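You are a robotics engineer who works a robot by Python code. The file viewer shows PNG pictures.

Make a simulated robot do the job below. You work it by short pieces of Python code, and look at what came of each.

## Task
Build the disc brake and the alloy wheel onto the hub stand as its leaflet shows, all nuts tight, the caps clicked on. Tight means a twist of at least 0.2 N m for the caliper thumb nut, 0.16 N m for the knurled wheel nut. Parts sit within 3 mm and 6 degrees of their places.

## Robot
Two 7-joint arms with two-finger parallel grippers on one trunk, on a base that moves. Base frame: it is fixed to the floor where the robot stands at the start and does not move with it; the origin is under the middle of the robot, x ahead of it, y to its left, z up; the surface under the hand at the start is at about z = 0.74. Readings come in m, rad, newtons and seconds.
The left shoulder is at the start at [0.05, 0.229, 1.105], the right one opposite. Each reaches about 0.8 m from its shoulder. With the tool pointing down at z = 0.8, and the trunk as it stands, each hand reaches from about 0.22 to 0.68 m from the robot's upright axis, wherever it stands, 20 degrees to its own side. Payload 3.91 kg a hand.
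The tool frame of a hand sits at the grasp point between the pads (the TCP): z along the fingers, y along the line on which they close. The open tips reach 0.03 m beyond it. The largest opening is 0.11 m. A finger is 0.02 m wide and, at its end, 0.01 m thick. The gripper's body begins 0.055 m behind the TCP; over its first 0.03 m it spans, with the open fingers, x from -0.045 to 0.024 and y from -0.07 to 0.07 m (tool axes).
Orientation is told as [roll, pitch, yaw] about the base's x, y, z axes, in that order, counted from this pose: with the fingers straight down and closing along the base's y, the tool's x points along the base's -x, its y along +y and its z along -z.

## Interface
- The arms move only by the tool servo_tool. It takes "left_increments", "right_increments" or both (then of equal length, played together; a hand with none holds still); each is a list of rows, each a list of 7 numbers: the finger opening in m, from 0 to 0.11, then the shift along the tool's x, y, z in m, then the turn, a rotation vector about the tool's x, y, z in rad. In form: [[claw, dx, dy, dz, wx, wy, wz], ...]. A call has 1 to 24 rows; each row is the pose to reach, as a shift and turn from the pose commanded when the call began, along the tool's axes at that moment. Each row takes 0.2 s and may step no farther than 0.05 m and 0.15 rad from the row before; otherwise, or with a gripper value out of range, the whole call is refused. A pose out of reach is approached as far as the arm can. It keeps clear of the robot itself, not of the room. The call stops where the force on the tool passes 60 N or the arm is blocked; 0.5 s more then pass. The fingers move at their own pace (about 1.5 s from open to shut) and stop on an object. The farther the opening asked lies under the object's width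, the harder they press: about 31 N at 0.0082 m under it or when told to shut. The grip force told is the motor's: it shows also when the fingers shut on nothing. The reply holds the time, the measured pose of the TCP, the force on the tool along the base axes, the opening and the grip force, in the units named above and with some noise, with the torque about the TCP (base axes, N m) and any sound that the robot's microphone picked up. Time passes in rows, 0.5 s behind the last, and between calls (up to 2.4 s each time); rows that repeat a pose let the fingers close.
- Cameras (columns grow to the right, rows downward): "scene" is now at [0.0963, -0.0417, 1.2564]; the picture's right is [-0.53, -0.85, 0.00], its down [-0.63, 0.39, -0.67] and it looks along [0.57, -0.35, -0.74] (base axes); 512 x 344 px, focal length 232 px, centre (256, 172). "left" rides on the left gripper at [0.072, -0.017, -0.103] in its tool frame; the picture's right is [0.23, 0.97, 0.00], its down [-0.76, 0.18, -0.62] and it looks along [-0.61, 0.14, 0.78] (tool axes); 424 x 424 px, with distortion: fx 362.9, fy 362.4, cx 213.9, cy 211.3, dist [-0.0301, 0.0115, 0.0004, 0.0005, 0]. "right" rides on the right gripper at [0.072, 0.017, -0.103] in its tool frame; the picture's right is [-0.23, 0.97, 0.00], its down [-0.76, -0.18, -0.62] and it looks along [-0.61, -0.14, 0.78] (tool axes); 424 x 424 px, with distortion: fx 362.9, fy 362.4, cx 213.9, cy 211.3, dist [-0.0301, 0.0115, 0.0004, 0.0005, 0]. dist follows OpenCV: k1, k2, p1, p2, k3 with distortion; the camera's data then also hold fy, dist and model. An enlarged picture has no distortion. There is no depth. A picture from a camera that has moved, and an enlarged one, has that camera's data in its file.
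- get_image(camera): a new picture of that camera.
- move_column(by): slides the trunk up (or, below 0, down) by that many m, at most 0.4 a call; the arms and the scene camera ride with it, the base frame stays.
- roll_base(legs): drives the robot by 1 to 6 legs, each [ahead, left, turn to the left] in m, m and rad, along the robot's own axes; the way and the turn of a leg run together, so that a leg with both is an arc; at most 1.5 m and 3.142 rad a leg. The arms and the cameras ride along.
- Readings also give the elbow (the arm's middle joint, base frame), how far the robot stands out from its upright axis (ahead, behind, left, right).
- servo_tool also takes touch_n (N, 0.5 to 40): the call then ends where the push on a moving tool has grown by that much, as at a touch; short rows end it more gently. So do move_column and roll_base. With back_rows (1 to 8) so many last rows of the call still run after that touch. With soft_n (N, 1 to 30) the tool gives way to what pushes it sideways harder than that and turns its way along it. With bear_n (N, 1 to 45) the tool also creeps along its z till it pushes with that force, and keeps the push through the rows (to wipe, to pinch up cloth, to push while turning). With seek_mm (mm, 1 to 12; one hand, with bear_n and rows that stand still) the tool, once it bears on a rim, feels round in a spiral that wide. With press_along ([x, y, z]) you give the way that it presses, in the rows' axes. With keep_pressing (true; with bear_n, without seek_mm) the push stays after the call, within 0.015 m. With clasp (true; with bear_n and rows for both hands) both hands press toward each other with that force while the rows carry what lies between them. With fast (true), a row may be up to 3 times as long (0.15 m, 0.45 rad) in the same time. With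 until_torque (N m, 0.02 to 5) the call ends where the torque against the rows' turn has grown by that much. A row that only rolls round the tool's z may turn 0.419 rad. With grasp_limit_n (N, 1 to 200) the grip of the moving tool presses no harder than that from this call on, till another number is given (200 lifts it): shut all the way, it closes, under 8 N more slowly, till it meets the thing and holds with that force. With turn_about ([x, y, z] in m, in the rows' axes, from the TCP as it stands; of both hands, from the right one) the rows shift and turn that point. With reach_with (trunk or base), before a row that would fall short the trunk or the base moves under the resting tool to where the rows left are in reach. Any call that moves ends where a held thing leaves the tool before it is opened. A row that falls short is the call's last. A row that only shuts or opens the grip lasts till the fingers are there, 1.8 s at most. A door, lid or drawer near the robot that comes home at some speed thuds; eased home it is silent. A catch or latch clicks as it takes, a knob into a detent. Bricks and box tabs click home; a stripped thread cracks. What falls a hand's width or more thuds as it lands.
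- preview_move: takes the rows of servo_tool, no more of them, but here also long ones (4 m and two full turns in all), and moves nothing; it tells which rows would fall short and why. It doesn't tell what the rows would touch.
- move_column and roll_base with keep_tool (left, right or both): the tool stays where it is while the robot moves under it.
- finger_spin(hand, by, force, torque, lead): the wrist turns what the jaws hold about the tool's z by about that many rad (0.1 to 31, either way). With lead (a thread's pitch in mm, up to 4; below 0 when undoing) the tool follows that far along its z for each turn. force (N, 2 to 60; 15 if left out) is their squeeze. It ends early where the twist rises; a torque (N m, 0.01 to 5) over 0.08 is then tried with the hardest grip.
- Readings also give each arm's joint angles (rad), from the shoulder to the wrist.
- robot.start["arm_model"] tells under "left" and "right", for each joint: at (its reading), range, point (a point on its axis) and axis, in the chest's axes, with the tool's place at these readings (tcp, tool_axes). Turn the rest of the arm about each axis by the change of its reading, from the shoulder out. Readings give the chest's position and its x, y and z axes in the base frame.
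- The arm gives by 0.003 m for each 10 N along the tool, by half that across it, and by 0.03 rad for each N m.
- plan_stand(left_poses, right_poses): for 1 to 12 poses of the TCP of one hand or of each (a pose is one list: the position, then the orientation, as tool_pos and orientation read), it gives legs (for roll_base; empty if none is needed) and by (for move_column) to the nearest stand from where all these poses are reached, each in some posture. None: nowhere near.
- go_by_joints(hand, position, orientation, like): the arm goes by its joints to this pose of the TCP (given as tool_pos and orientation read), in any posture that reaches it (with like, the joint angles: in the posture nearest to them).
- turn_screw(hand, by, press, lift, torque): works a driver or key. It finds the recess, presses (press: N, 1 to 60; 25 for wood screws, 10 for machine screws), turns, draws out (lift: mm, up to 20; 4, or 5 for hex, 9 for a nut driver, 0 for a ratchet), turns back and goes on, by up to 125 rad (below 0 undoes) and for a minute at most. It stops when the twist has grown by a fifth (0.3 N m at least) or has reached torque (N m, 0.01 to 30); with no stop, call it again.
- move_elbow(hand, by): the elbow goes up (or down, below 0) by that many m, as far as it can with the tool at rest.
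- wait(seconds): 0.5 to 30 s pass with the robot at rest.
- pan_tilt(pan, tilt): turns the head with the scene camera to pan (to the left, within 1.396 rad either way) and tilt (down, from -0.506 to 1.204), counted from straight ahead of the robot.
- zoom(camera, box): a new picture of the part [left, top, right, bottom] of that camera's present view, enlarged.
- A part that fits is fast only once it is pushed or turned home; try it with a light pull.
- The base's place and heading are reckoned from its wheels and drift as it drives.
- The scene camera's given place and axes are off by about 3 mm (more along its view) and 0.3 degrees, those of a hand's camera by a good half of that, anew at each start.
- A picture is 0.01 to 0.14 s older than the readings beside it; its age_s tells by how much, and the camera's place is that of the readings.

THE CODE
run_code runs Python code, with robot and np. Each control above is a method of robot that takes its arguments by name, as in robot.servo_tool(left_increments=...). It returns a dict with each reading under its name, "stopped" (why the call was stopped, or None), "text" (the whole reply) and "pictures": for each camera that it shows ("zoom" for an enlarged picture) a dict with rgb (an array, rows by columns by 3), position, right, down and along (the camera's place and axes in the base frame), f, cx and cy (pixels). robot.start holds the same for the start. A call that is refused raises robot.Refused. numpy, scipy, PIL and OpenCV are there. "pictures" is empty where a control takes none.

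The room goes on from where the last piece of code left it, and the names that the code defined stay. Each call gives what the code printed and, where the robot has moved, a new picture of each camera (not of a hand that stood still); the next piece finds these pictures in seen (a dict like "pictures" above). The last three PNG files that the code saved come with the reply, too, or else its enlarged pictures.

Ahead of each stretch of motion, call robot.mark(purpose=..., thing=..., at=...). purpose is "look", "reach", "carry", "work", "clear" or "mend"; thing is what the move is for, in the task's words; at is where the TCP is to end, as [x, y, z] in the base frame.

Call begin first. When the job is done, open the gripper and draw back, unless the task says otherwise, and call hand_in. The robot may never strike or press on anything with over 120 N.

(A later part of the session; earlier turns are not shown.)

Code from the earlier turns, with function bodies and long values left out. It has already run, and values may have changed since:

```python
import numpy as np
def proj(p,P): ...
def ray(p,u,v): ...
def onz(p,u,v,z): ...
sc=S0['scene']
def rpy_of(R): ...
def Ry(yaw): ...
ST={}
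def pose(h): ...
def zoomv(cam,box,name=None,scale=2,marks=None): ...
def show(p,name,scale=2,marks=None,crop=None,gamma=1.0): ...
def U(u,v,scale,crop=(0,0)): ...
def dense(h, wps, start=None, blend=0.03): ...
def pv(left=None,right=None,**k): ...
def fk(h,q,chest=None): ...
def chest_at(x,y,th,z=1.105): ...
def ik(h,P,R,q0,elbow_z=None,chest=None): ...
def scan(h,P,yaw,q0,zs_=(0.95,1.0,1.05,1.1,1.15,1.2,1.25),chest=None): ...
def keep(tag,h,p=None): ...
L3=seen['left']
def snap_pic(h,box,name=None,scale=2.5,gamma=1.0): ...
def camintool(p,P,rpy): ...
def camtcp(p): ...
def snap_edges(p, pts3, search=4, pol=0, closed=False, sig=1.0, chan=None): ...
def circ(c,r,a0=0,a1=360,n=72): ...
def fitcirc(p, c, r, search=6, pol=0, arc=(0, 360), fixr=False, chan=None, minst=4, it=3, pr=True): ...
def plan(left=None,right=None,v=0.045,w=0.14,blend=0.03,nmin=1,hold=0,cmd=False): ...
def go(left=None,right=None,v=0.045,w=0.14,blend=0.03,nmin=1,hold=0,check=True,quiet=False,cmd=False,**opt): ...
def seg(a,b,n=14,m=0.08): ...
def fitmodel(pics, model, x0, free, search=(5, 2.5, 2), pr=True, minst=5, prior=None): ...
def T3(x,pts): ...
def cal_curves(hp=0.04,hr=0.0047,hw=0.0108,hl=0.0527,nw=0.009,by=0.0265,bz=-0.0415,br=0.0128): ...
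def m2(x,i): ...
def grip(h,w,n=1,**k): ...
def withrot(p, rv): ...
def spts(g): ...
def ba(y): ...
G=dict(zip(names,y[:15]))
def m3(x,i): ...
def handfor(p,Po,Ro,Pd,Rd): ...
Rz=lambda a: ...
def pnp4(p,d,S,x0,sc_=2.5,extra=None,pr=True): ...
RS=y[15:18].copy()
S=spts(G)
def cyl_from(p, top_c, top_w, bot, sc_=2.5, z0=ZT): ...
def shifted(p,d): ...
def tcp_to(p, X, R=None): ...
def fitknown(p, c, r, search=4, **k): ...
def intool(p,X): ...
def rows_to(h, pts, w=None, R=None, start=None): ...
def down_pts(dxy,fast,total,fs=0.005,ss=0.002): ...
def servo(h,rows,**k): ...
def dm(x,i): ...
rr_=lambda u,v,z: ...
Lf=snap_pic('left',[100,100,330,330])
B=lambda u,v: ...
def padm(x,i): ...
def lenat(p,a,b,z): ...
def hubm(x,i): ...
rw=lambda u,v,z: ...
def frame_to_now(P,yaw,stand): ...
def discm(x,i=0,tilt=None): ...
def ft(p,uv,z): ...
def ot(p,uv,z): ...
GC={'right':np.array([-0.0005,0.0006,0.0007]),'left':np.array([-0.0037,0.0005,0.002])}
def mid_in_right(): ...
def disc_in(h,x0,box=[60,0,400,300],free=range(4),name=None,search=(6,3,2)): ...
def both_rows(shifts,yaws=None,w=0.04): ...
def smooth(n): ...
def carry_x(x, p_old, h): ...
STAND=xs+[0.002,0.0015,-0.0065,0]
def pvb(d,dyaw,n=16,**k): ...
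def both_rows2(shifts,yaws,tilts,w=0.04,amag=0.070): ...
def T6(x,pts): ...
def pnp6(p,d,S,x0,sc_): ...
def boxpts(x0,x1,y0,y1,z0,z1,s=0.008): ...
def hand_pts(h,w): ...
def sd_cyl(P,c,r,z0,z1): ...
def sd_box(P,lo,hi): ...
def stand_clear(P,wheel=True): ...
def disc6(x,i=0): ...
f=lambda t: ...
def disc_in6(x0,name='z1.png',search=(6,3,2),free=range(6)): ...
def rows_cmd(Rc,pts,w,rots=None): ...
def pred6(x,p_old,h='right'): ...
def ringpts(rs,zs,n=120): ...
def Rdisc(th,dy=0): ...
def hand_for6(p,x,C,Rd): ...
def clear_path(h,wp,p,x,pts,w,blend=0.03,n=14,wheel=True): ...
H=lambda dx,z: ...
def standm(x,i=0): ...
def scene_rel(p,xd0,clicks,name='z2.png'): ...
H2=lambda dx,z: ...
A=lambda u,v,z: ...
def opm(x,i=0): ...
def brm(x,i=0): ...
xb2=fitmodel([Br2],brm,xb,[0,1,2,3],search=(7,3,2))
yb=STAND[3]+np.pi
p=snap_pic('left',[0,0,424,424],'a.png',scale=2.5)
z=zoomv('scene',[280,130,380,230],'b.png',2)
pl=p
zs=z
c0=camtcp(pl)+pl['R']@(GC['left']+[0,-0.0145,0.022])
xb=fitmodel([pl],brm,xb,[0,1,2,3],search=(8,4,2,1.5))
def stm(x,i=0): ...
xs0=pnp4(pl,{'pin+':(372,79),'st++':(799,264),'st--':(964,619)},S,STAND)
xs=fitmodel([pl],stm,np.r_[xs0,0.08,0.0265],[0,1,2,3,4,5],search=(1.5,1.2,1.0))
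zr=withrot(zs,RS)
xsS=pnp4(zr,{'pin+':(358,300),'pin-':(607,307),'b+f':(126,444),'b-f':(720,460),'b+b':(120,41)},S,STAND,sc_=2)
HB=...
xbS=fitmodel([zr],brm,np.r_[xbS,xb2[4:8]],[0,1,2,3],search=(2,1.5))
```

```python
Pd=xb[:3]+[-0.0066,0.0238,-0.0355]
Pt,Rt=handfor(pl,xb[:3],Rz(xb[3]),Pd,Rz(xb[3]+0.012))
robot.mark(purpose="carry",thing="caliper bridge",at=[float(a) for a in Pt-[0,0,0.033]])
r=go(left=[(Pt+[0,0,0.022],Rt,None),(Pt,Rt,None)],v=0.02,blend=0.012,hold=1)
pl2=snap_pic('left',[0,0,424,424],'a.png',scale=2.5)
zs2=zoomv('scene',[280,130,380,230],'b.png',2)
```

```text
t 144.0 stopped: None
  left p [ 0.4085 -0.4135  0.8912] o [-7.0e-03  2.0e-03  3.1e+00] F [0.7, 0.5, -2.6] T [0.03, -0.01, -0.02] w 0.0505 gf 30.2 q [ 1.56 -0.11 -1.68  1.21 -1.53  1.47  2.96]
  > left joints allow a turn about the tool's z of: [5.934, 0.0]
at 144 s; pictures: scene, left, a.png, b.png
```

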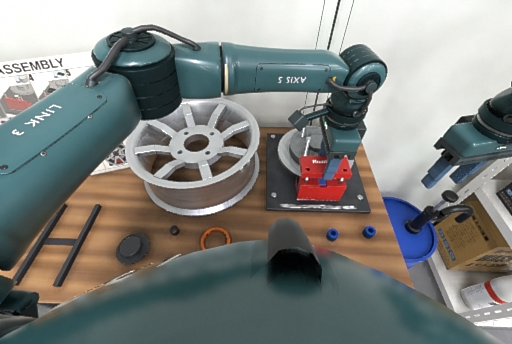

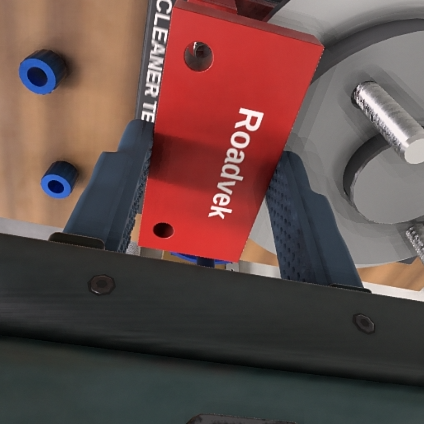

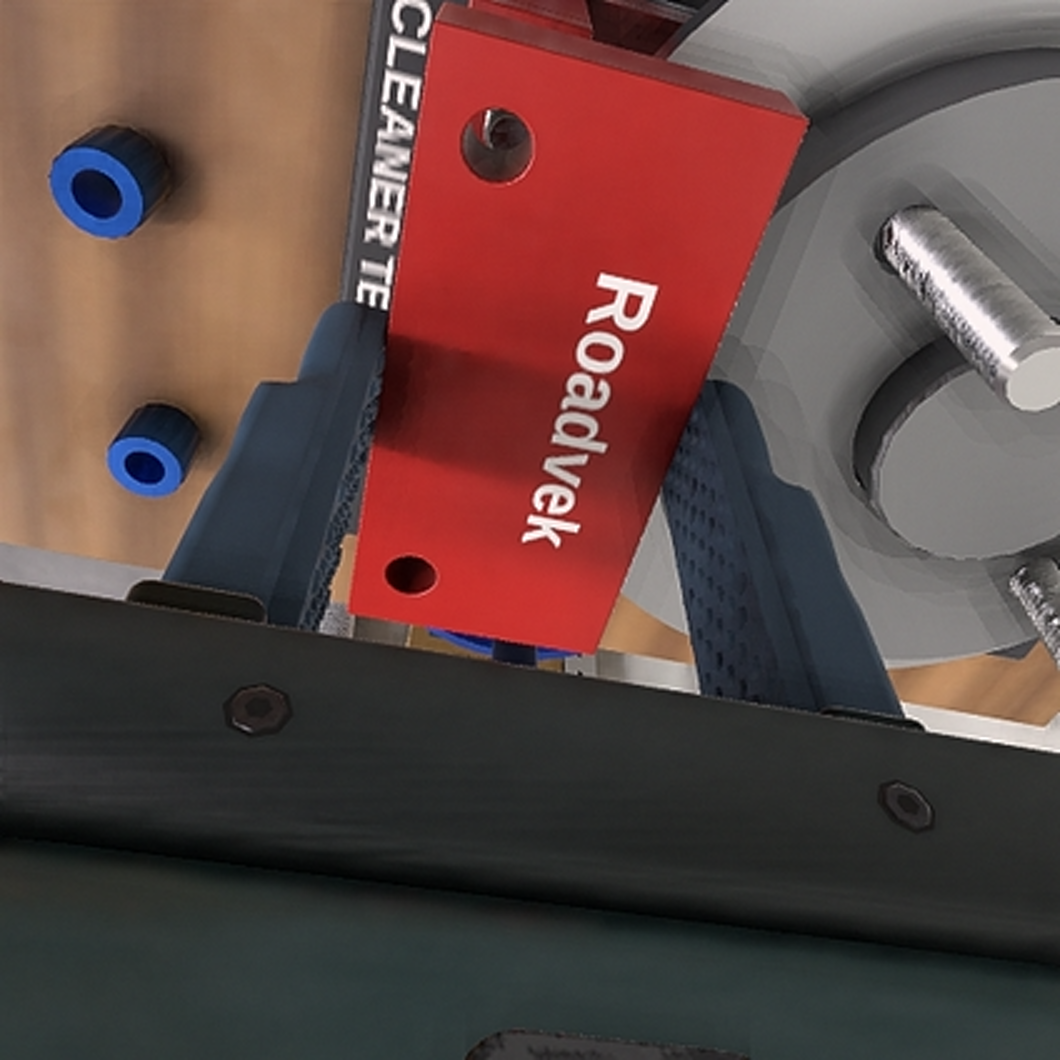

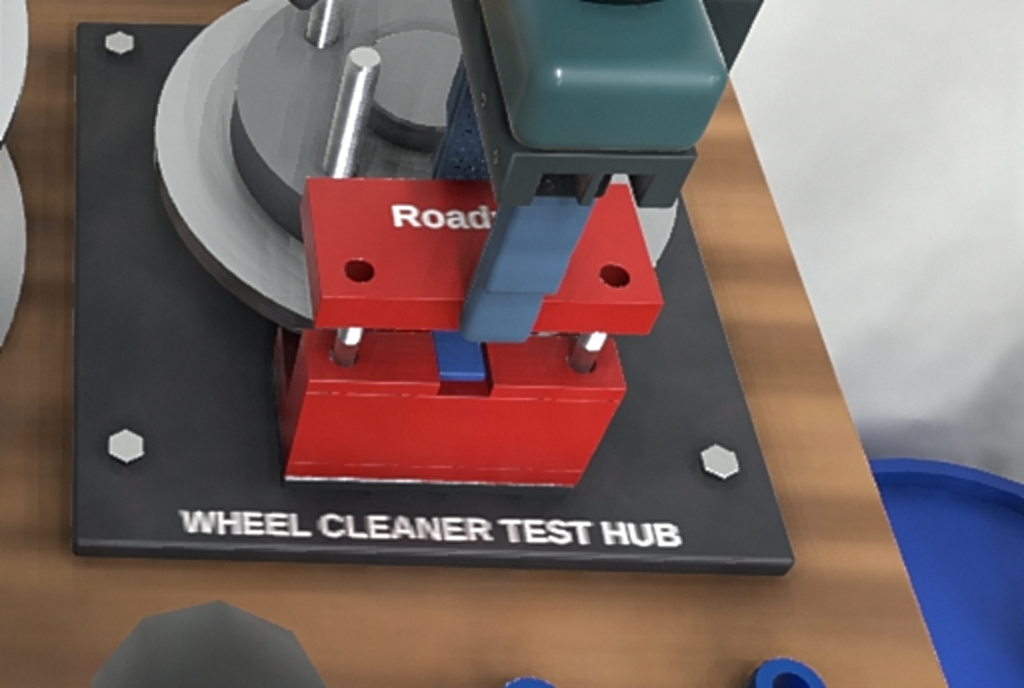

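```python
print(Pt,rpy_of(Rt))
zr2=withrot(zs2,RS)
xbS2=pnp4(zr2,{'h+':(359,270),'h-':(614,276),'c1':(323,296),'c2':(662,302),'c3':(307,179)},HB,xbS[:4],sc_=2)
xbS2=fitmodel([zr2],brm,np.r_[xbS2,xb2[4:8]],[0,1,2,3],search=(2,1.5))
print('scene delta',xsS-xbS2[:4]+[0,0,0,2*np.pi])
def stm2(x,i=0):
    C=[circ(S['st++'],0.0052,n=24),circ([0,-G['D'],0.0808],0.0265,n=60),circ([0,-G['D'],0.0705],x[4],n=90)]
    return [(T3(x,c_),True,0) for c_ in C]
xb_=np.r_[camtcp(pl2)+pl2['R']@intool(pl,xb[:3]),ST['left_orientation'][2]+np.pi,xb2[4:8]]
xb_=fitmodel([pl2],brm,xb_,[0,1,2,3],search=(3,2,1.5))
xs2=fitmodel([pl2],lambda x,i:stm2(x)[:2],np.r_[xs[:4],0.071],[0,1],search=(6,3,1.5))
print('left delta',xs2[:4]-xb_[:4]+[0,0,0,2*np.pi])
show(pl2,'a.png',2.5,marks=[m[0] for m in stm2(xs2)+brm(xb_)]+[T3(xs2,circ(S['pin+'],0.004)),T3(xs2,circ([0.04,0,0.0595],0.004))])
pz=snap_pic('left',[165,20,235,90]); show(pz,'b.png',2,marks=[T3(xs2,circ(S['pin+'],0.0032)),T3(xb_,circ([0.04,0,-0.015],0.0048))],gamma=0.6)
```

```text
[ 0.40607632 -0.41546994  0.8924    ] [1.000e-03 1.000e-03 3.095e+00]
[ 0.406  -0.4042  0.8688  6.2369] rms 0.47
fit n 119 mad px 0.26 [ 4.0710e-01 -4.0170e-01  8.7150e-01  6.2322e+00  5.3000e-02  1.1100e-02
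 -4.0000e-02  4.8000e-03]
scene delta [-0.00234235 -0.00048302 -0.10616313 -0.00550036]
fit n 134 mad px 0.25 [ 4.063e-01 -4.004e-01  8.673e-01  6.238e+00  5.300e-02  1.110e-02
 -4.000e-02  4.800e-03]
fit n 43 mad px 0.58 [ 0.4039 -0.4022  0.7603 -0.0513  0.071 ]
left delta [-0.00242162 -0.0017381  -0.10702036 -0.0060772 ]
at 144 s; pictures: a.png, b.png
```

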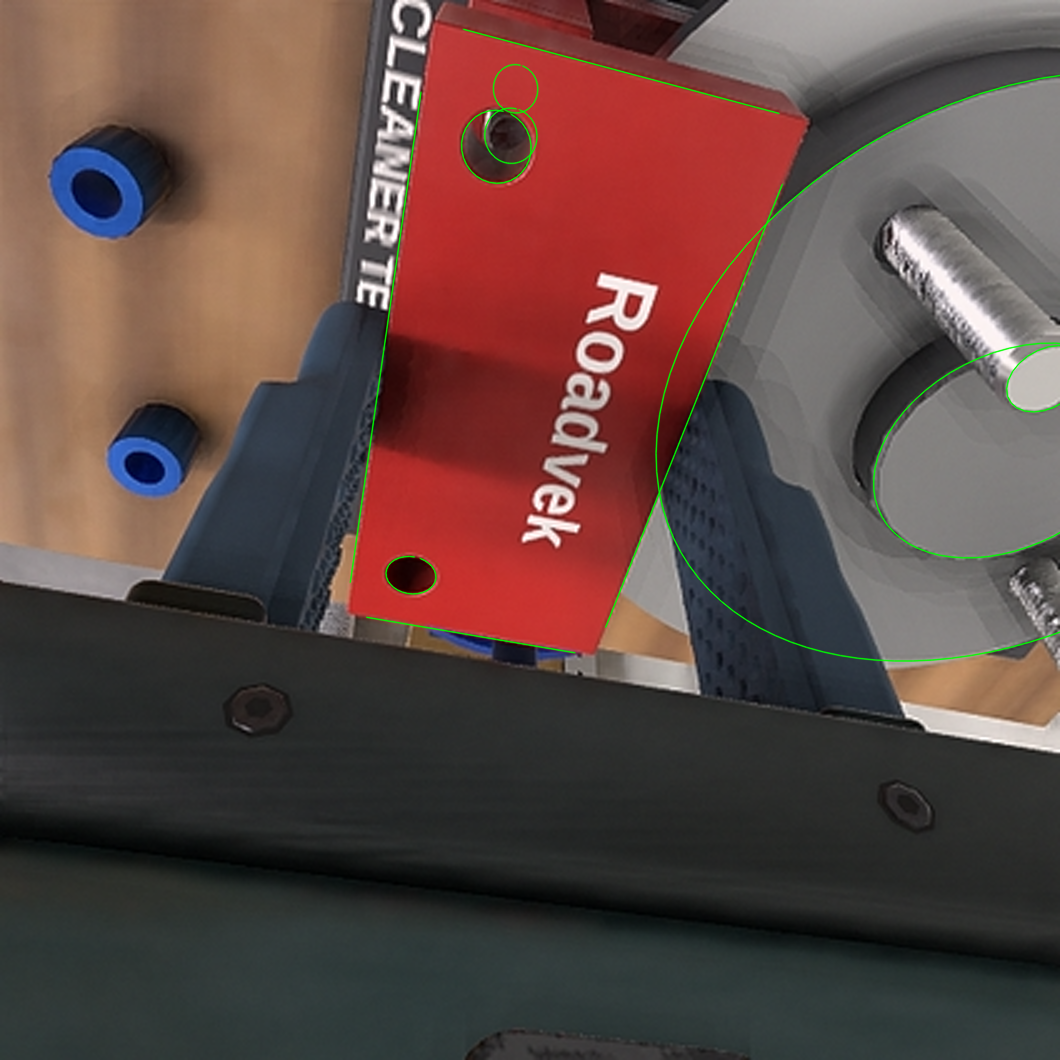

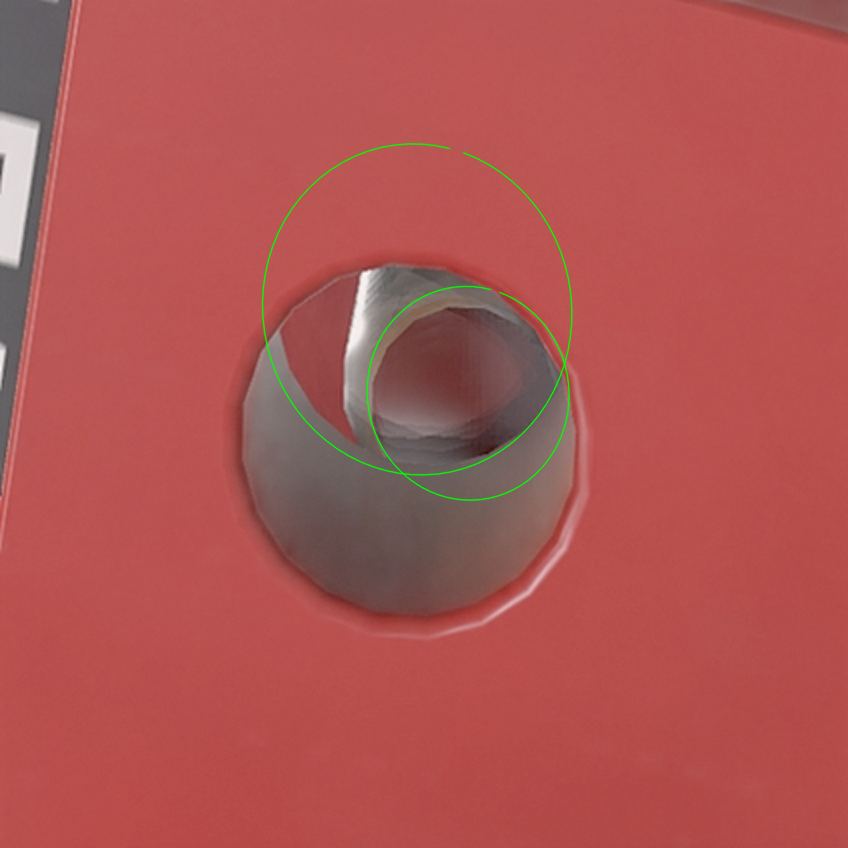

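```python
P0,R0=pose('left')
d=[-0.0025,-0.0016]
pts=[[d[0],d[1],0],[d[0],d[1],0]]+[[d[0],d[1],-z] for z in (0.001,0.0025,0.004,0.006,0.009,0.013,0.017,0.021,0.024,0.026,0.0275)]
Rn=Rz(-0.005)@R0
r=servo('left',rows_to('left',pts,R=Rn),touch_n=4)
print(np.array(r['left_tool_pos'])-P0)
pl3=snap_pic('left',[0,0,424,424],'a.png',scale=2)
zs3=zoomv('scene',[280,130,380,230],'b.png',2)
```

```text
t 146.3 stopped: stopped in row 9 (left hand): the force on the tool changed by as much as was asked; the commanded pose now lies on the row's line, as far along as the tool got
  left p [ 0.4064 -0.4134  0.8823] o [ 3.000e-03 -3.000e-03  3.092e+00] F [-3.0, 0.3, -1.4] T [0.01, 0.06, 0.02] w 0.0505 gf 30.4 q [ 1.55 -0.11 -1.69  1.2  -1.55  1.45  2.96]
  > left joints allow a turn about the tool's z of: [5.934, 0.0]
  > stopped in row 9 (left hand): the force on the tool changed by as much as was asked; the commanded pose now lies on the row's line, as far along as the tool got
[-2.1e-03  1.0e-04 -8.9e-03]
at 146 s; pictures: scene, left, a.png, b.png
```

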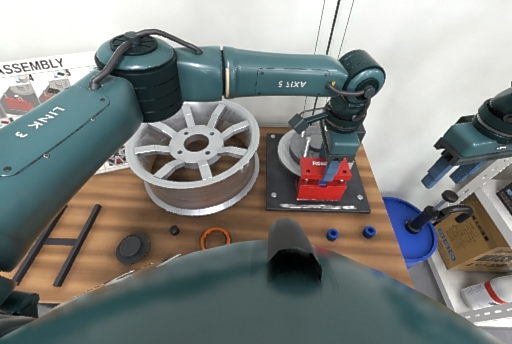

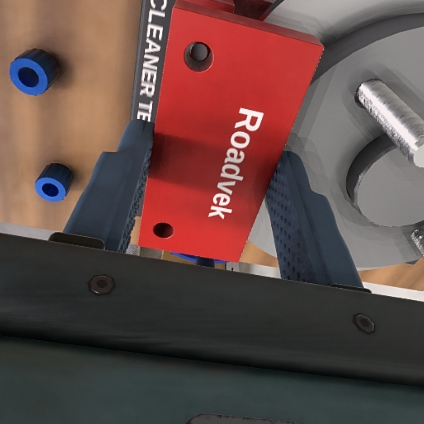

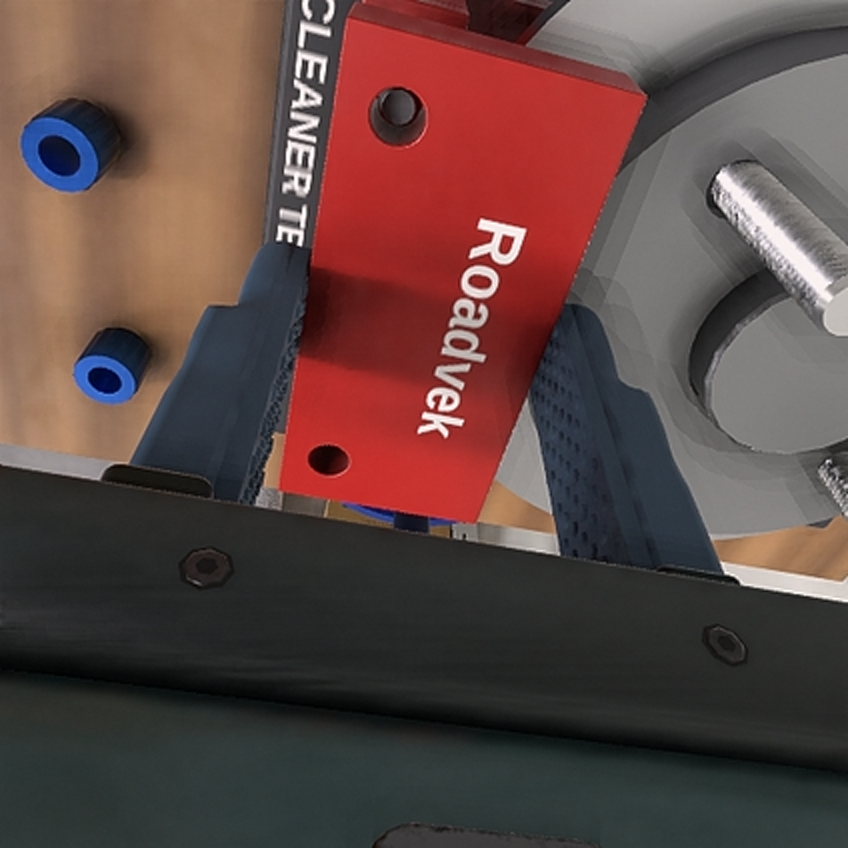

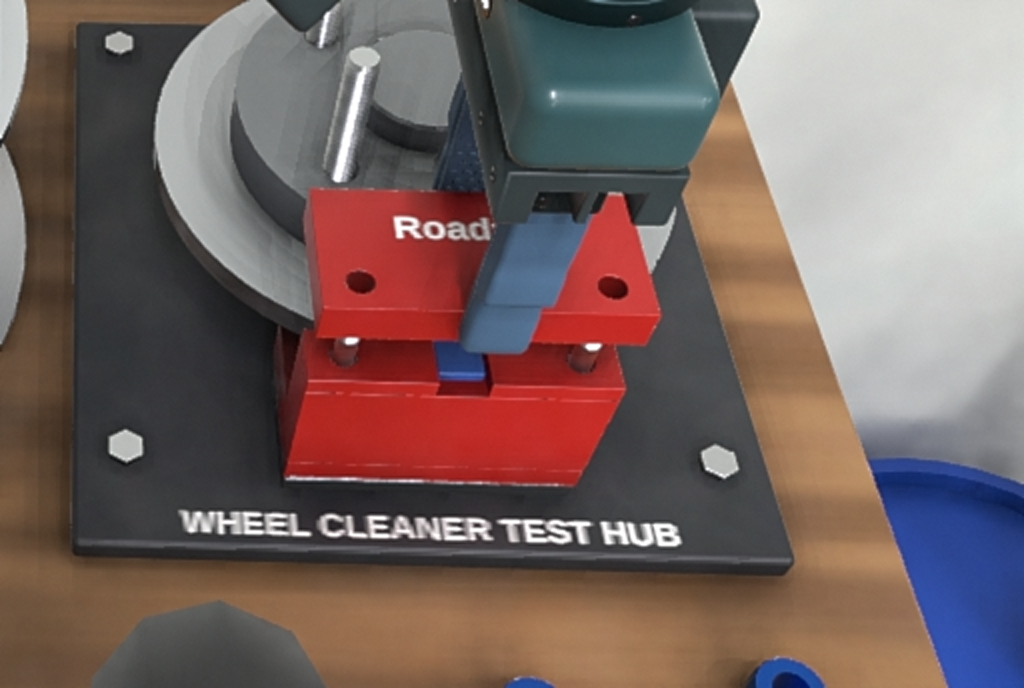

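```python
P1,R1=pose('left')
pts=[[-0.0008,0,-0.001],[-0.001,0,-0.004],[-0.001,0,-0.008],[-0.001,0,-0.012],[-0.001,0,-0.015],[-0.001,0,-0.0175],[-0.001,0,-0.019]]
r=servo('left',rows_to('left',pts),touch_n=7)
print(np.array(r['left_tool_pos'])-P0)
pl3=snap_pic('left',[0,0,424,424],'a.png',scale=2)
zs3=zoomv('scene',[280,130,380,230],'b.png',2)
```

```text
t 148.2 stopped: None
  left p [ 0.4061 -0.4169  0.8641] o [ 3.000e-03 -1.000e-03  3.092e+00] F [-0.5, -0.1, -2.1] T [0.01, -0.03, 0.01] w 0.0505 gf 30.9 q [ 1.52 -0.12 -1.71  1.18 -1.57  1.43  2.95]
  > left joints allow a turn about the tool's z of: [5.934, 0.0]
[-0.0024 -0.0034 -0.0271]
at 148 s; pictures: scene, left, a.png, b.png
```

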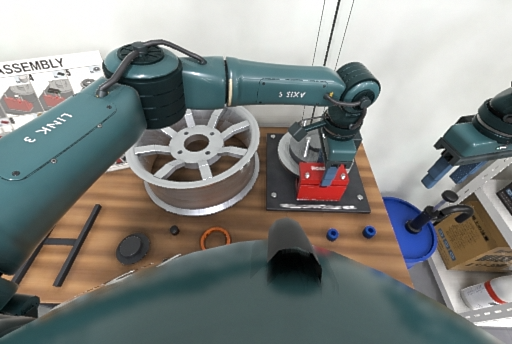

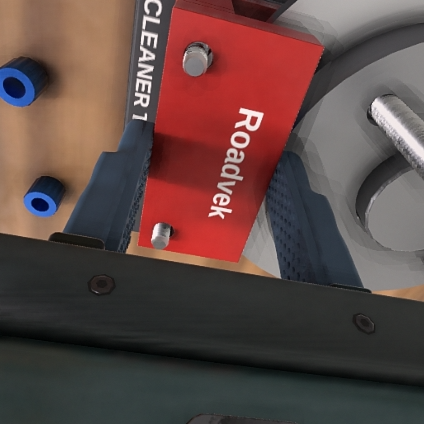

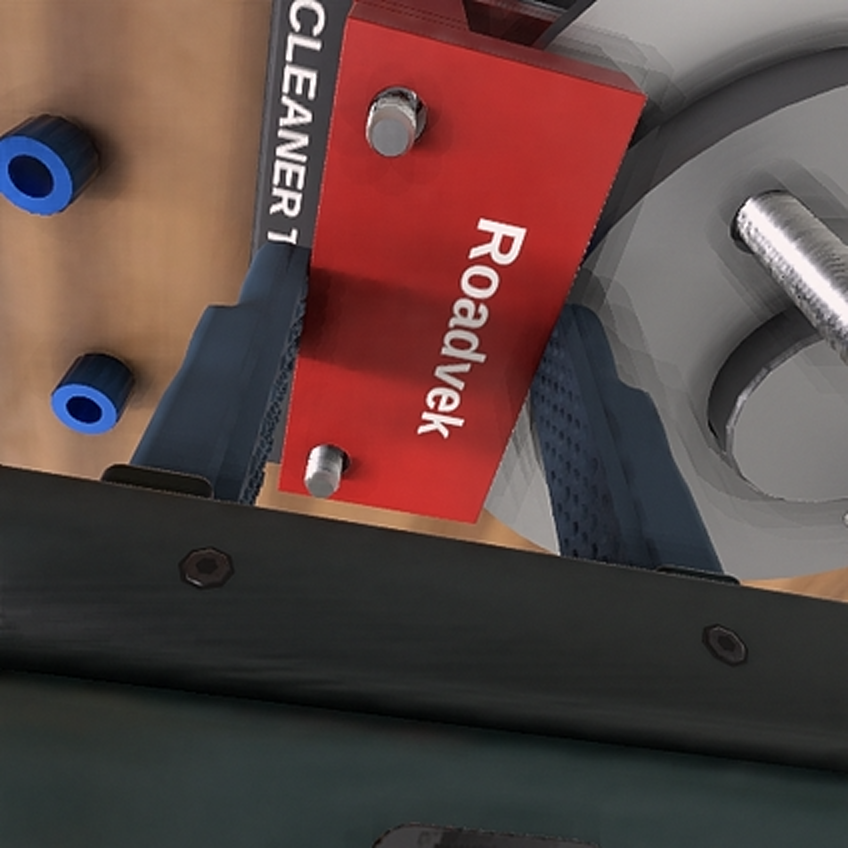

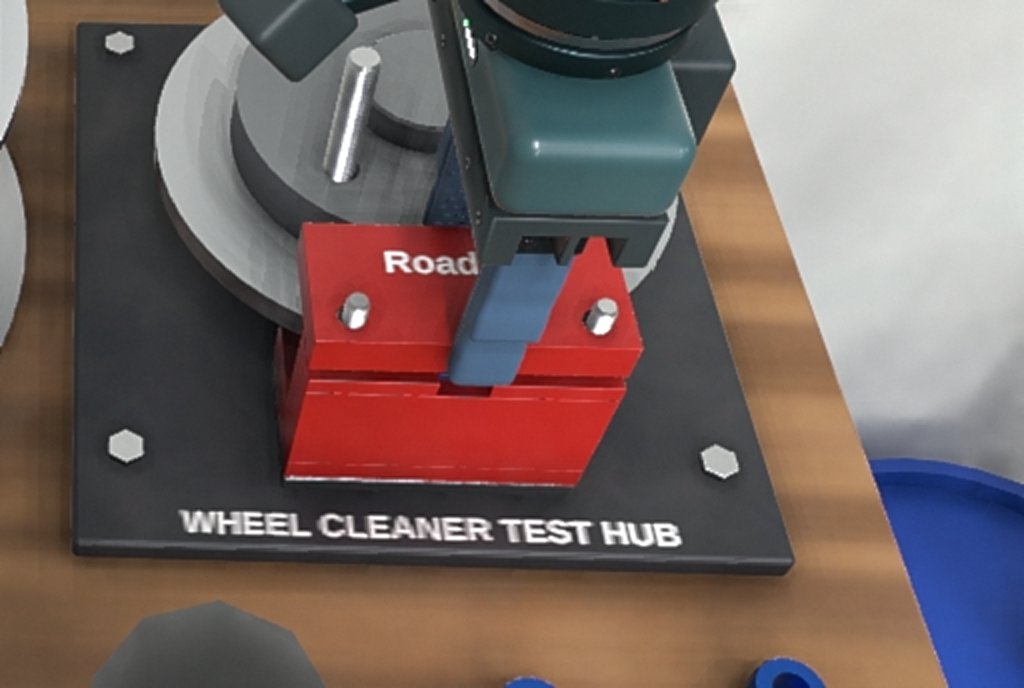

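```python
robot.mark(purpose="clear",thing="caliper bridge",at=[0.42,-0.41,0.93])
pts=[[0,0,0]]*3+[[0,0.0,0.006],[0,0.0005,0.022],[0.002,0.001,0.044],[0.008,0.003,0.06],[0.014,0.006,0.066]]
r=servo('left',rows_to('left',pts,w=0.060))
pl3=snap_pic('left',[0,0,424,424],'a.png',scale=2)
zs3=zoomv('scene',[280,130,380,230],'b.png',2)
```

```text
t 150.5 stopped: None
  left p [ 0.4186 -0.4085  0.9321] o [ 3.000e-03 -1.000e-03  3.092e+00] F [-0.4, 0.6, -0.3] T [0.0, -0.03, -0.01] w 0.0596 gf 0.1 q [ 1.63 -0.06 -1.63  1.3  -1.5   1.52  3.  ]
  > left joints allow a turn about the tool's z of: [5.934, 0.0]
at 150 s; pictures: scene, left, a.png, b.png
```

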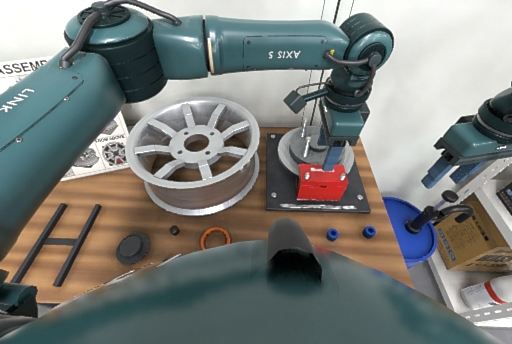

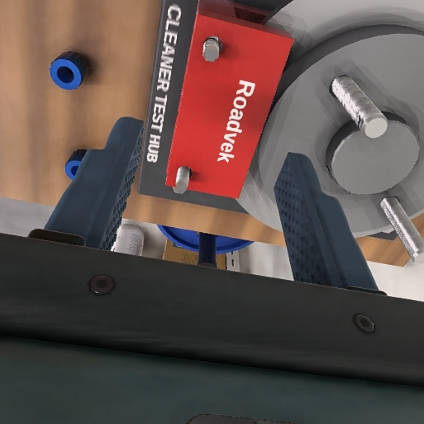

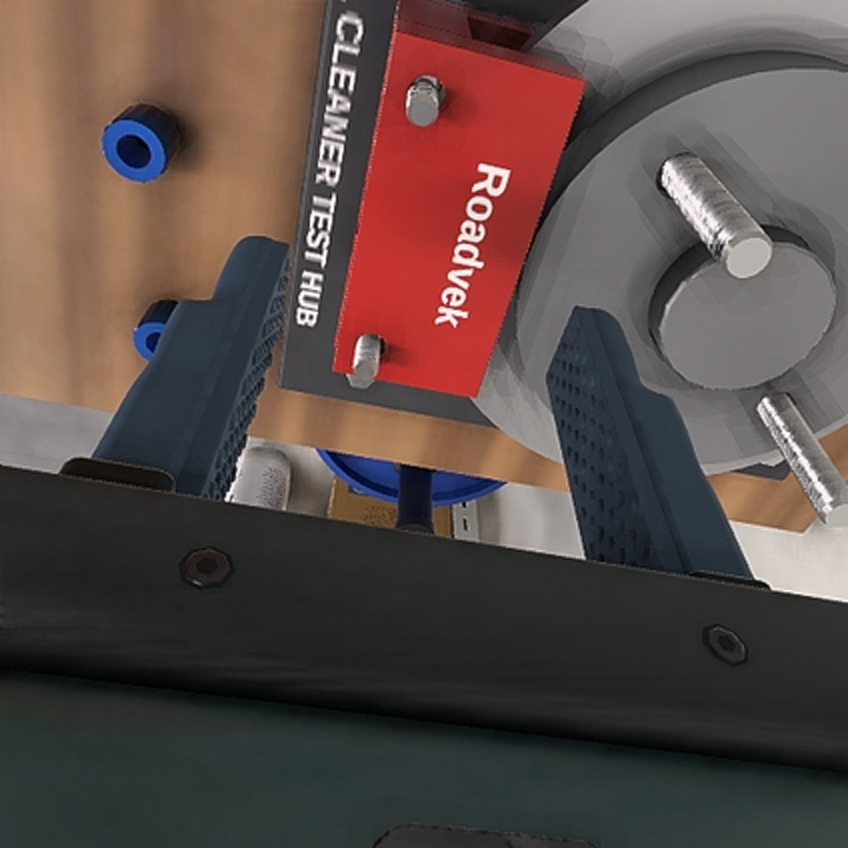

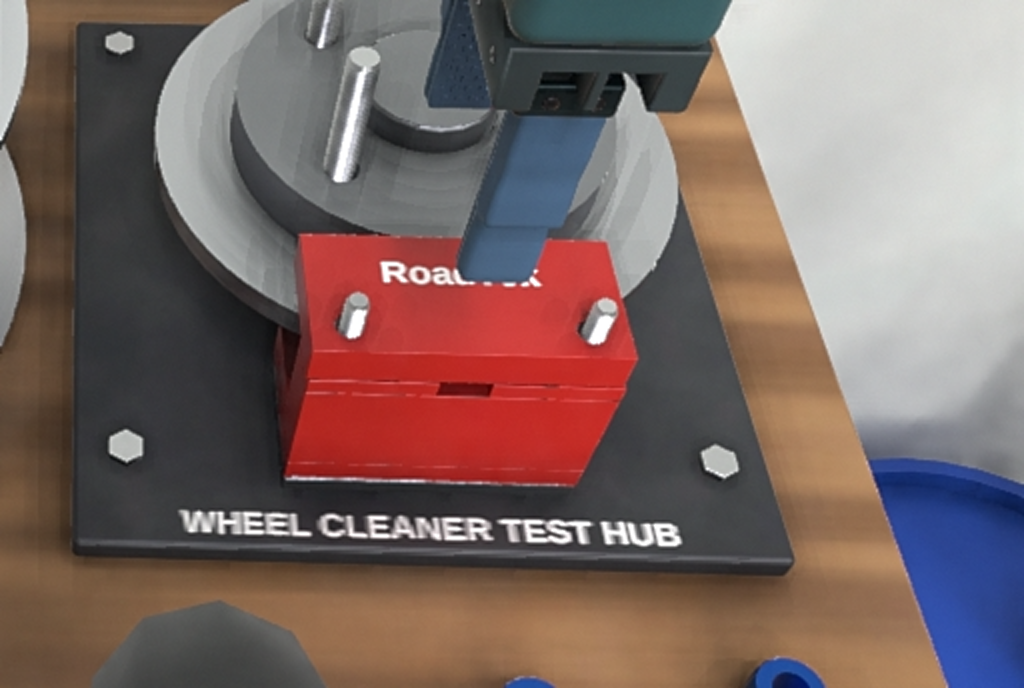

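```python
tgt=np.array([1.26,-0.386,0.745])
for k,v in list(globals().items()):
    if isinstance(v,dict) and 'rgb' in v and 'position' in v:
        try:
            d=tgt-np.array(v['position'])
            if d@np.array(v['along'])>0:
                uv=proj(v,tgt[None])[0]
                if 0<uv[0]<v['rgb'].shape[1] and 0<uv[1]<v['rgb'].shape[0]: print(k,v['rgb'].shape,np.round(v['position'],3),round(v['f']),uv.round())
        except Exception as e: pass
```

```text
sc (344, 512, 3) [ 0.096 -0.042  1.256] 232 [192.  68.]
L3 (424, 424, 3) [ 1.028 -0.329  1.093] 363 [140. 174.]
L3z (424, 424, 3) [ 1.028 -0.329  1.093] 805 [ 56. 220.]
g (424, 424, 3) [ 0.857 -0.372  1.051] 363 [114. 293.]
Gp1 (424, 424, 3) [ 1.124 -0.34   0.933] 660 [118. 369.]
Lf (424, 424, 3) [ 1.124 -0.34   0.933] 664 [117. 184.]
Gp2 (424, 424, 3) [ 1.123 -0.339  0.877] 805 [ 73. 409.]
Gp3 (424, 424, 3) [ 1.124 -0.338  0.878] 805 [ 71. 403.]
Dr5 (424, 424, 3) [ 0.885 -0.352  1.057] 446 [ 54. 369.]
K1 (424, 424, 3) [ 0.394 -0.465  0.968] 356 [172. 163.]
K2 (424, 424, 3) [ 0.436 -0.485  0.937] 356 [168. 173.]
K3 (424, 424, 3) [ 0.43  -0.482  0.967] 356 [177. 166.]
at 150 s; pictures: none, as the robot has not moved
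```

```python
show(L3,'a.png',2,marks=[tgt[None]]); show(Lf,'b.png',2,marks=[tgt[None]]); show(sc,'c.png',4,marks=[tgt[None]],crop=(140,0,340,160))
```

```text
at 150 s; pictures: a.png, b.png, c.png
```

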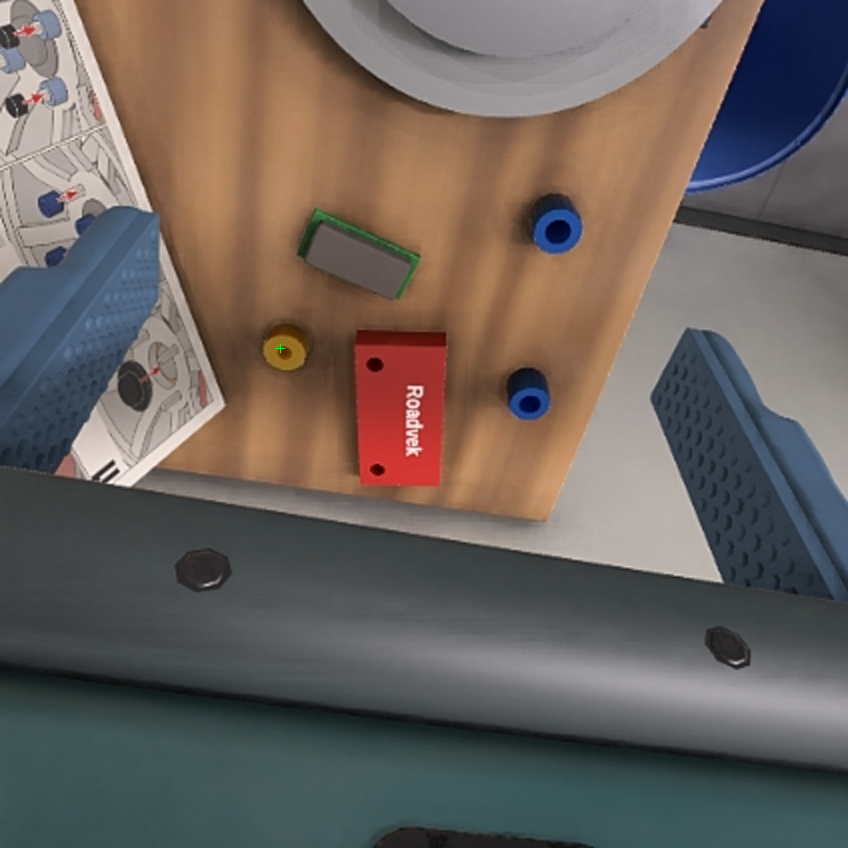

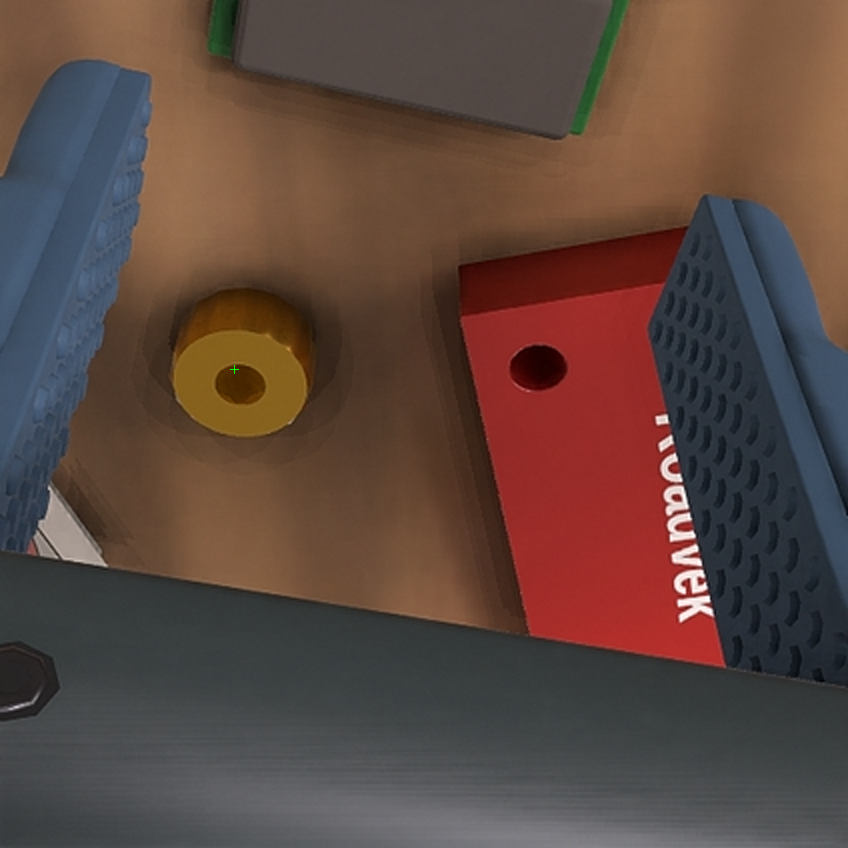

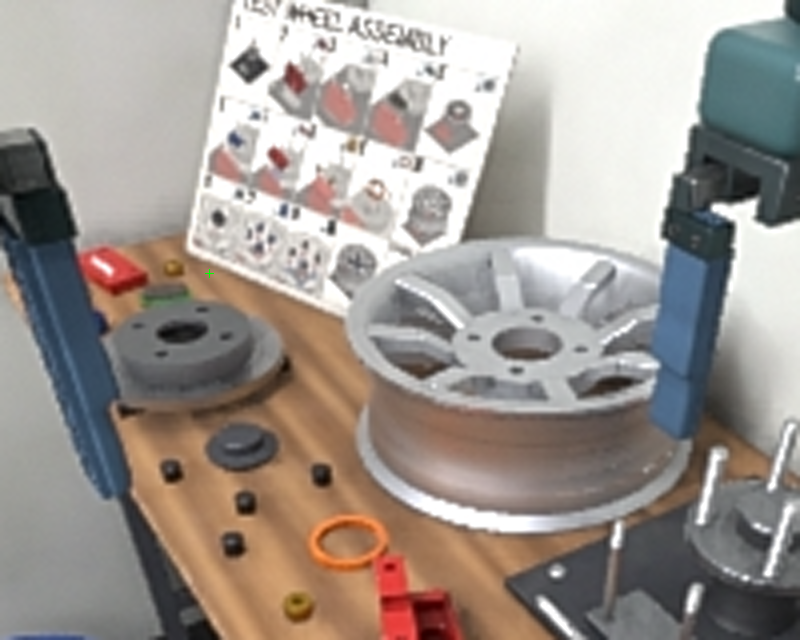

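```python
c1=onz(L3,*U(226,406,2),0.739); c2=onz(L3,*U(75,0,2),0.739); print(c1,c2)
# left edge of the leaflet in L3 and in the first scene picture
u=(c2-c1); u/=np.linalg.norm(u); nb=np.array([-u[1],u[0],0]); nb=nb if nb[1]<0 else -nb
d=ray(L3,*U(130,486,2)); d=d[1] if isinstance(d,tuple) else d
o=np.array(L3['position']); t=((c1-o)@u)/(d@u); e=o+t*d-c1; print('edge',e,np.degrees(np.arctan2(e@nb,e[2])))
lean=np.arctan2(e@nb,e[2]); up=nb*np.sin(lean)+np.array([0,0,np.cos(lean)]); nf=np.cross(u,up); nf=nf if nf[1]>0 else -nf
LEAF=(c1,u,up,nf)
def leafd(P):
    Q=P-c1; a,b,c=Q@u,Q@up,Q@nf
    return np.sqrt(np.maximum(0,np.maximum(-a,a-0.48))**2+np.maximum(0,np.maximum(-b,b-0.33))**2+c**2).min(), c[(a>0)&(b<0.33)].min()
for y in (-1.57,-1.0,-0.5,0,0.5,1.0,1.57,2.2,3.1):
    H=np.array([1.26,-0.386,0.772])+hand_pts('left',0.04)@Ry(y).T
    q,e1,e2,el=ik('left',np.array([1.26,-0.386,0.772]),Ry(y),np.array([1.6,1.2,-1.6,1.2,-1.5,1.5,y-1.5]))
    print(y,np.round(leafd(H),3),'xmax %.3f'%H[:,0].max(),q.round(2),round(e1,4),el.round(2))
```

```text
[ 1.31113644 -0.42009461  0.739     ] [ 1.09664432 -0.47598699  0.739     ]
edge [ 0.00993526 -0.03812748  0.06630635] 30.719710513151103
-1.57 [0.029 0.026] xmax 1.330 [ 1.97  1.53 -2.57  1.31 -1.66  0.95 -3.  ] 0.0596 [ 1.09 -0.12  1.11]
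-1.0 [0.027 0.025] xmax 1.330 [ 0.42  1.38 -0.7   0.88 -1.57  1.23 -3.  ] 0.0171 [ 1.09 -0.14  1.06]
-0.5 [0.017 0.016] xmax 1.330 [ 0.99  1.33 -1.46  0.63 -1.27  1.2  -2.72] 0.0 [ 1.07 -0.17  1.07]
0 [0.015 0.014] xmax 1.330 [ 1.01  1.33 -1.49  0.63 -1.25  1.19 -2.22] 0.0 [ 1.07 -0.17  1.07]
0.5 [0.015 0.014] xmax 1.330 [ 1.01  1.33 -1.49  0.63 -1.26  1.2  -1.72] 0.0 [ 1.07 -0.17  1.07]
1.0 [0.017 0.016] xmax 1.330 [ 1.02  1.33 -1.51  0.63 -1.24  1.19 -1.22] 0.0 [ 1.07 -0.17  1.07]
1.57 [0.008 0.008] xmax 1.330 [ 1.04  1.33 -1.55  0.63 -1.23  1.19 -0.65] 0.0 [ 1.07 -0.17  1.07]
2.2 [0.018 0.018] xmax 1.350 [ 1.01  1.33 -1.49  0.63 -1.25  1.19 -0.02] 0.0 [ 1.07 -0.17  1.07]
3.1 [0.015 0.014] xmax 1.363 [ 1.03  1.33 -1.54  0.63 -1.23  1.19  0.88] 0.0 [ 1.07 -0.17  1.07]
at 150 s; pictures: none, as the robot has not moved
```

```python
wl=[([0.80,-0.33,0.96],2.8,0.042),([1.16,-0.33,0.92],2.4,0.042),([1.255,-0.376,0.835],2.3,0.042)]
wr=[([0.40,-0.30,0.92],-0.8,0.042),([0.58,-0.235,0.88],-0.1,0.042),([0.607,-0.22,0.83],0.0,0.042)]
pv(left=wl,right=wr)
D_=dense('left',wl); hp=hand_pts('left',0.042)
print([round(leafd(D_[0][i]+hp@D_[1][i].T)[0],3) for i in np.linspace(len(D_[0])*0.5,len(D_[0])-1,8).astype(int)])
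robot.mark(purpose="reach",thing="caliper thumb nuts",at=[0.607,-0.22,0.83])
r=go(left=wl,right=wr,hold=1)
pL=snap_pic('left',[0,0,424,424],'a.png',scale=2)
pR=snap_pic('right',[0,0,424,424],'b.png',scale=2)
```

```text
22 every row is in reach
[np.float64(0.242), np.float64(0.226), np.float64(0.209), np.float64(0.193), np.float64(0.177), np.float64(0.155), np.float64(0.11), np.float64(0.063)]
t 155.5 stopped: None
  left p [ 1.2567 -0.3789  0.8331] o [ 0.    -0.003  2.299] F [-0.7, -0.9, -0.8] T [-0.01, 0.03, -0.02] w 0.0413 gf 0.0 q [ 1.54  1.47 -1.95  0.84 -1.29  1.27  0.18]
  right p [ 0.6079 -0.2197  0.8295] o [-0.001  0.003  0.004] F [0.3, -0.8, 0.1] T [0.01, -0.02, 0.01] w 0.0424 gf 0.1 q [ 1.42 -0.02 -1.79  2.01 -1.81  1.44 -2.77]
  > left joints allow a turn about the tool's z of: [3.142, -2.793]
  > right joints allow a turn about the tool's z of: [5.934, -0.175]
at 155 s; pictures: scene, right, left, a.png, b.png
```

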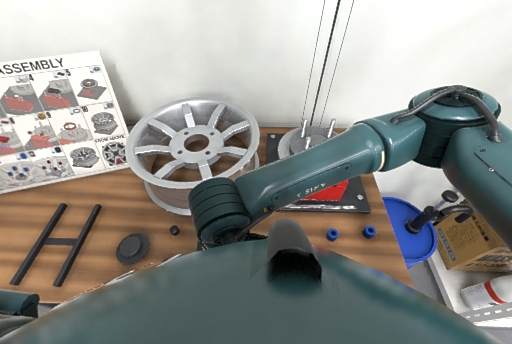

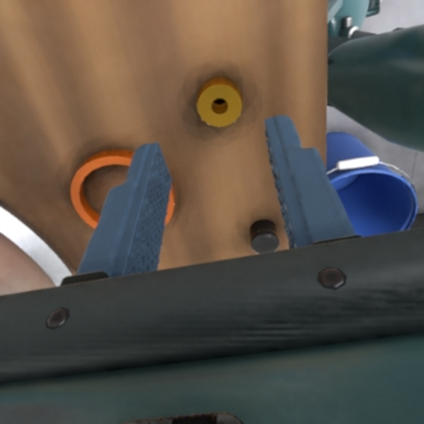

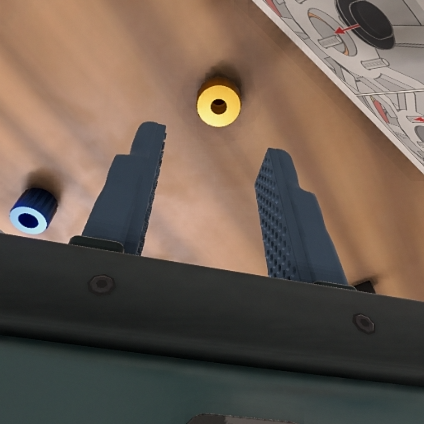

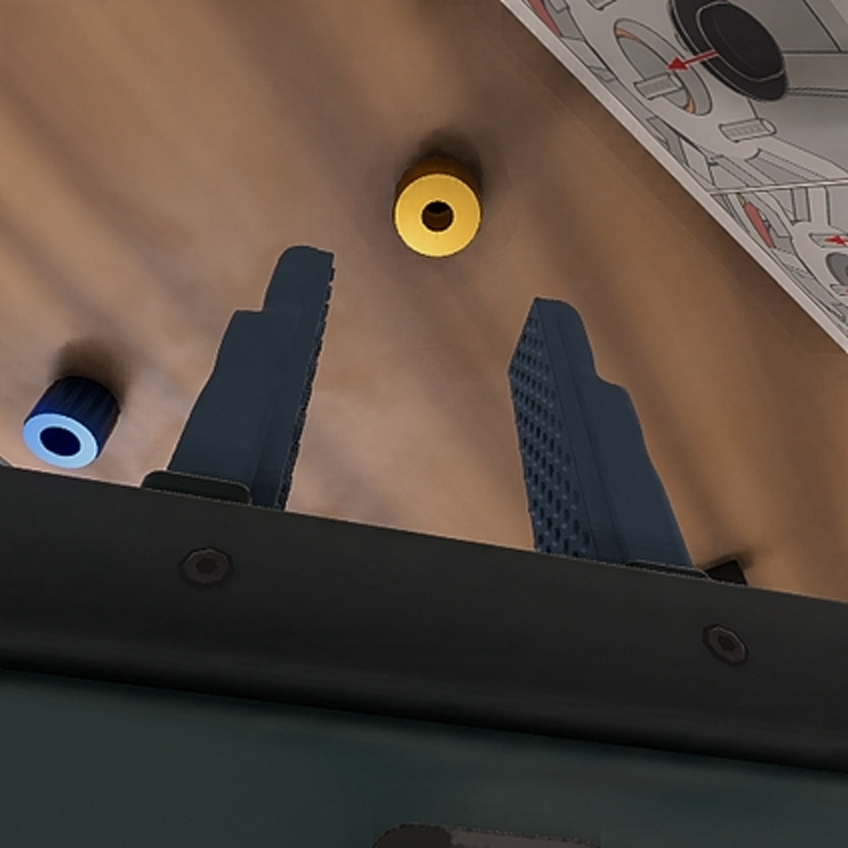

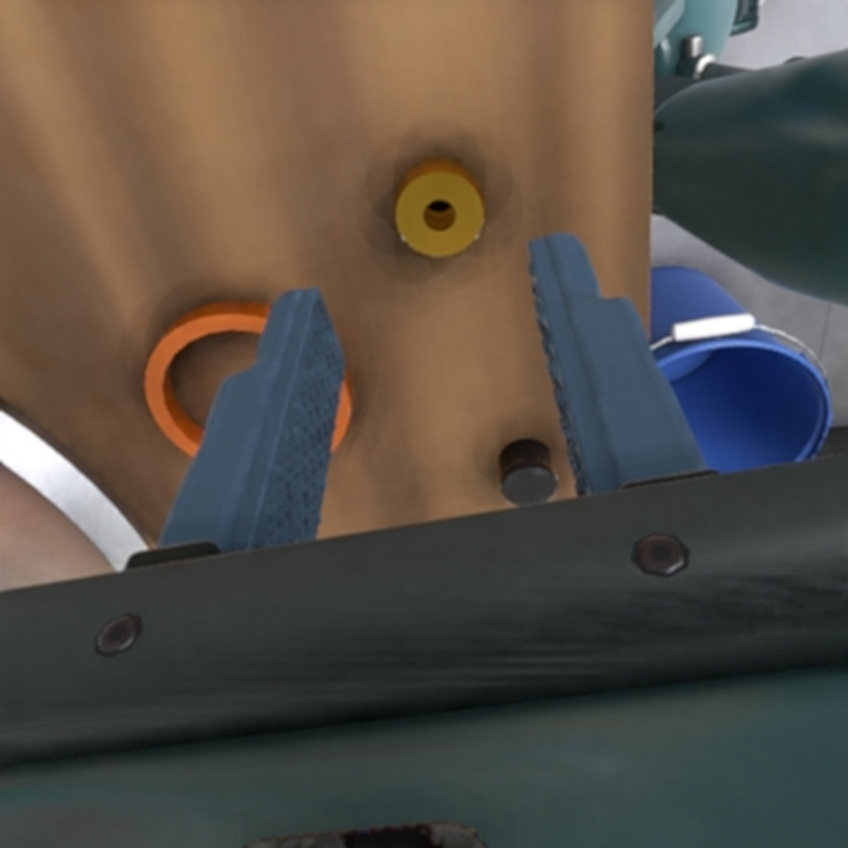

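```python
pLz=snap_pic('left',[170,55,270,155]); pRz=snap_pic('right',[170,55,270,155])
NUT={}
for h,pz,p_,uv in (('left',pLz,pL,(437,215)),('right',pRz,pR,(440,214))):
    c=onz(p_,*U(*uv,2),0.751)
    c,r_=fitcirc(pz,c,0.0116,search=8)
    ci,ri=fitcirc(pz,c,0.004,search=6)
    NUT[h]=(c,r_); print(h,'in tool',intool(pz,c))
    show(pz,h[0]+'.png',2,marks=[circ(c,r_),circ(ci,ri),circ(c-[0,0,0.012],r_),circ(ci-[0,0,0.012],ri)],gamma=0.7)
```

```text
circle [ 1.2541 -0.3796  0.751 ] d 0.0231 n 72 mad 0.01mm
circle [ 1.2541 -0.3796  0.751 ] d 0.0088 n 72 mad 0.02mm
left in tool [-0.00228743  0.00324686  0.0838237 ]
circle [ 0.6095 -0.218   0.751 ] d 0.0230 n 72 mad 0.05mm
circle [ 0.6095 -0.218   0.751 ] d 0.0087 n 72 mad 0.00mm
right in tool [-0.00127047  0.0026839   0.07789541]
at 155 s; pictures: l.png, r.png
```

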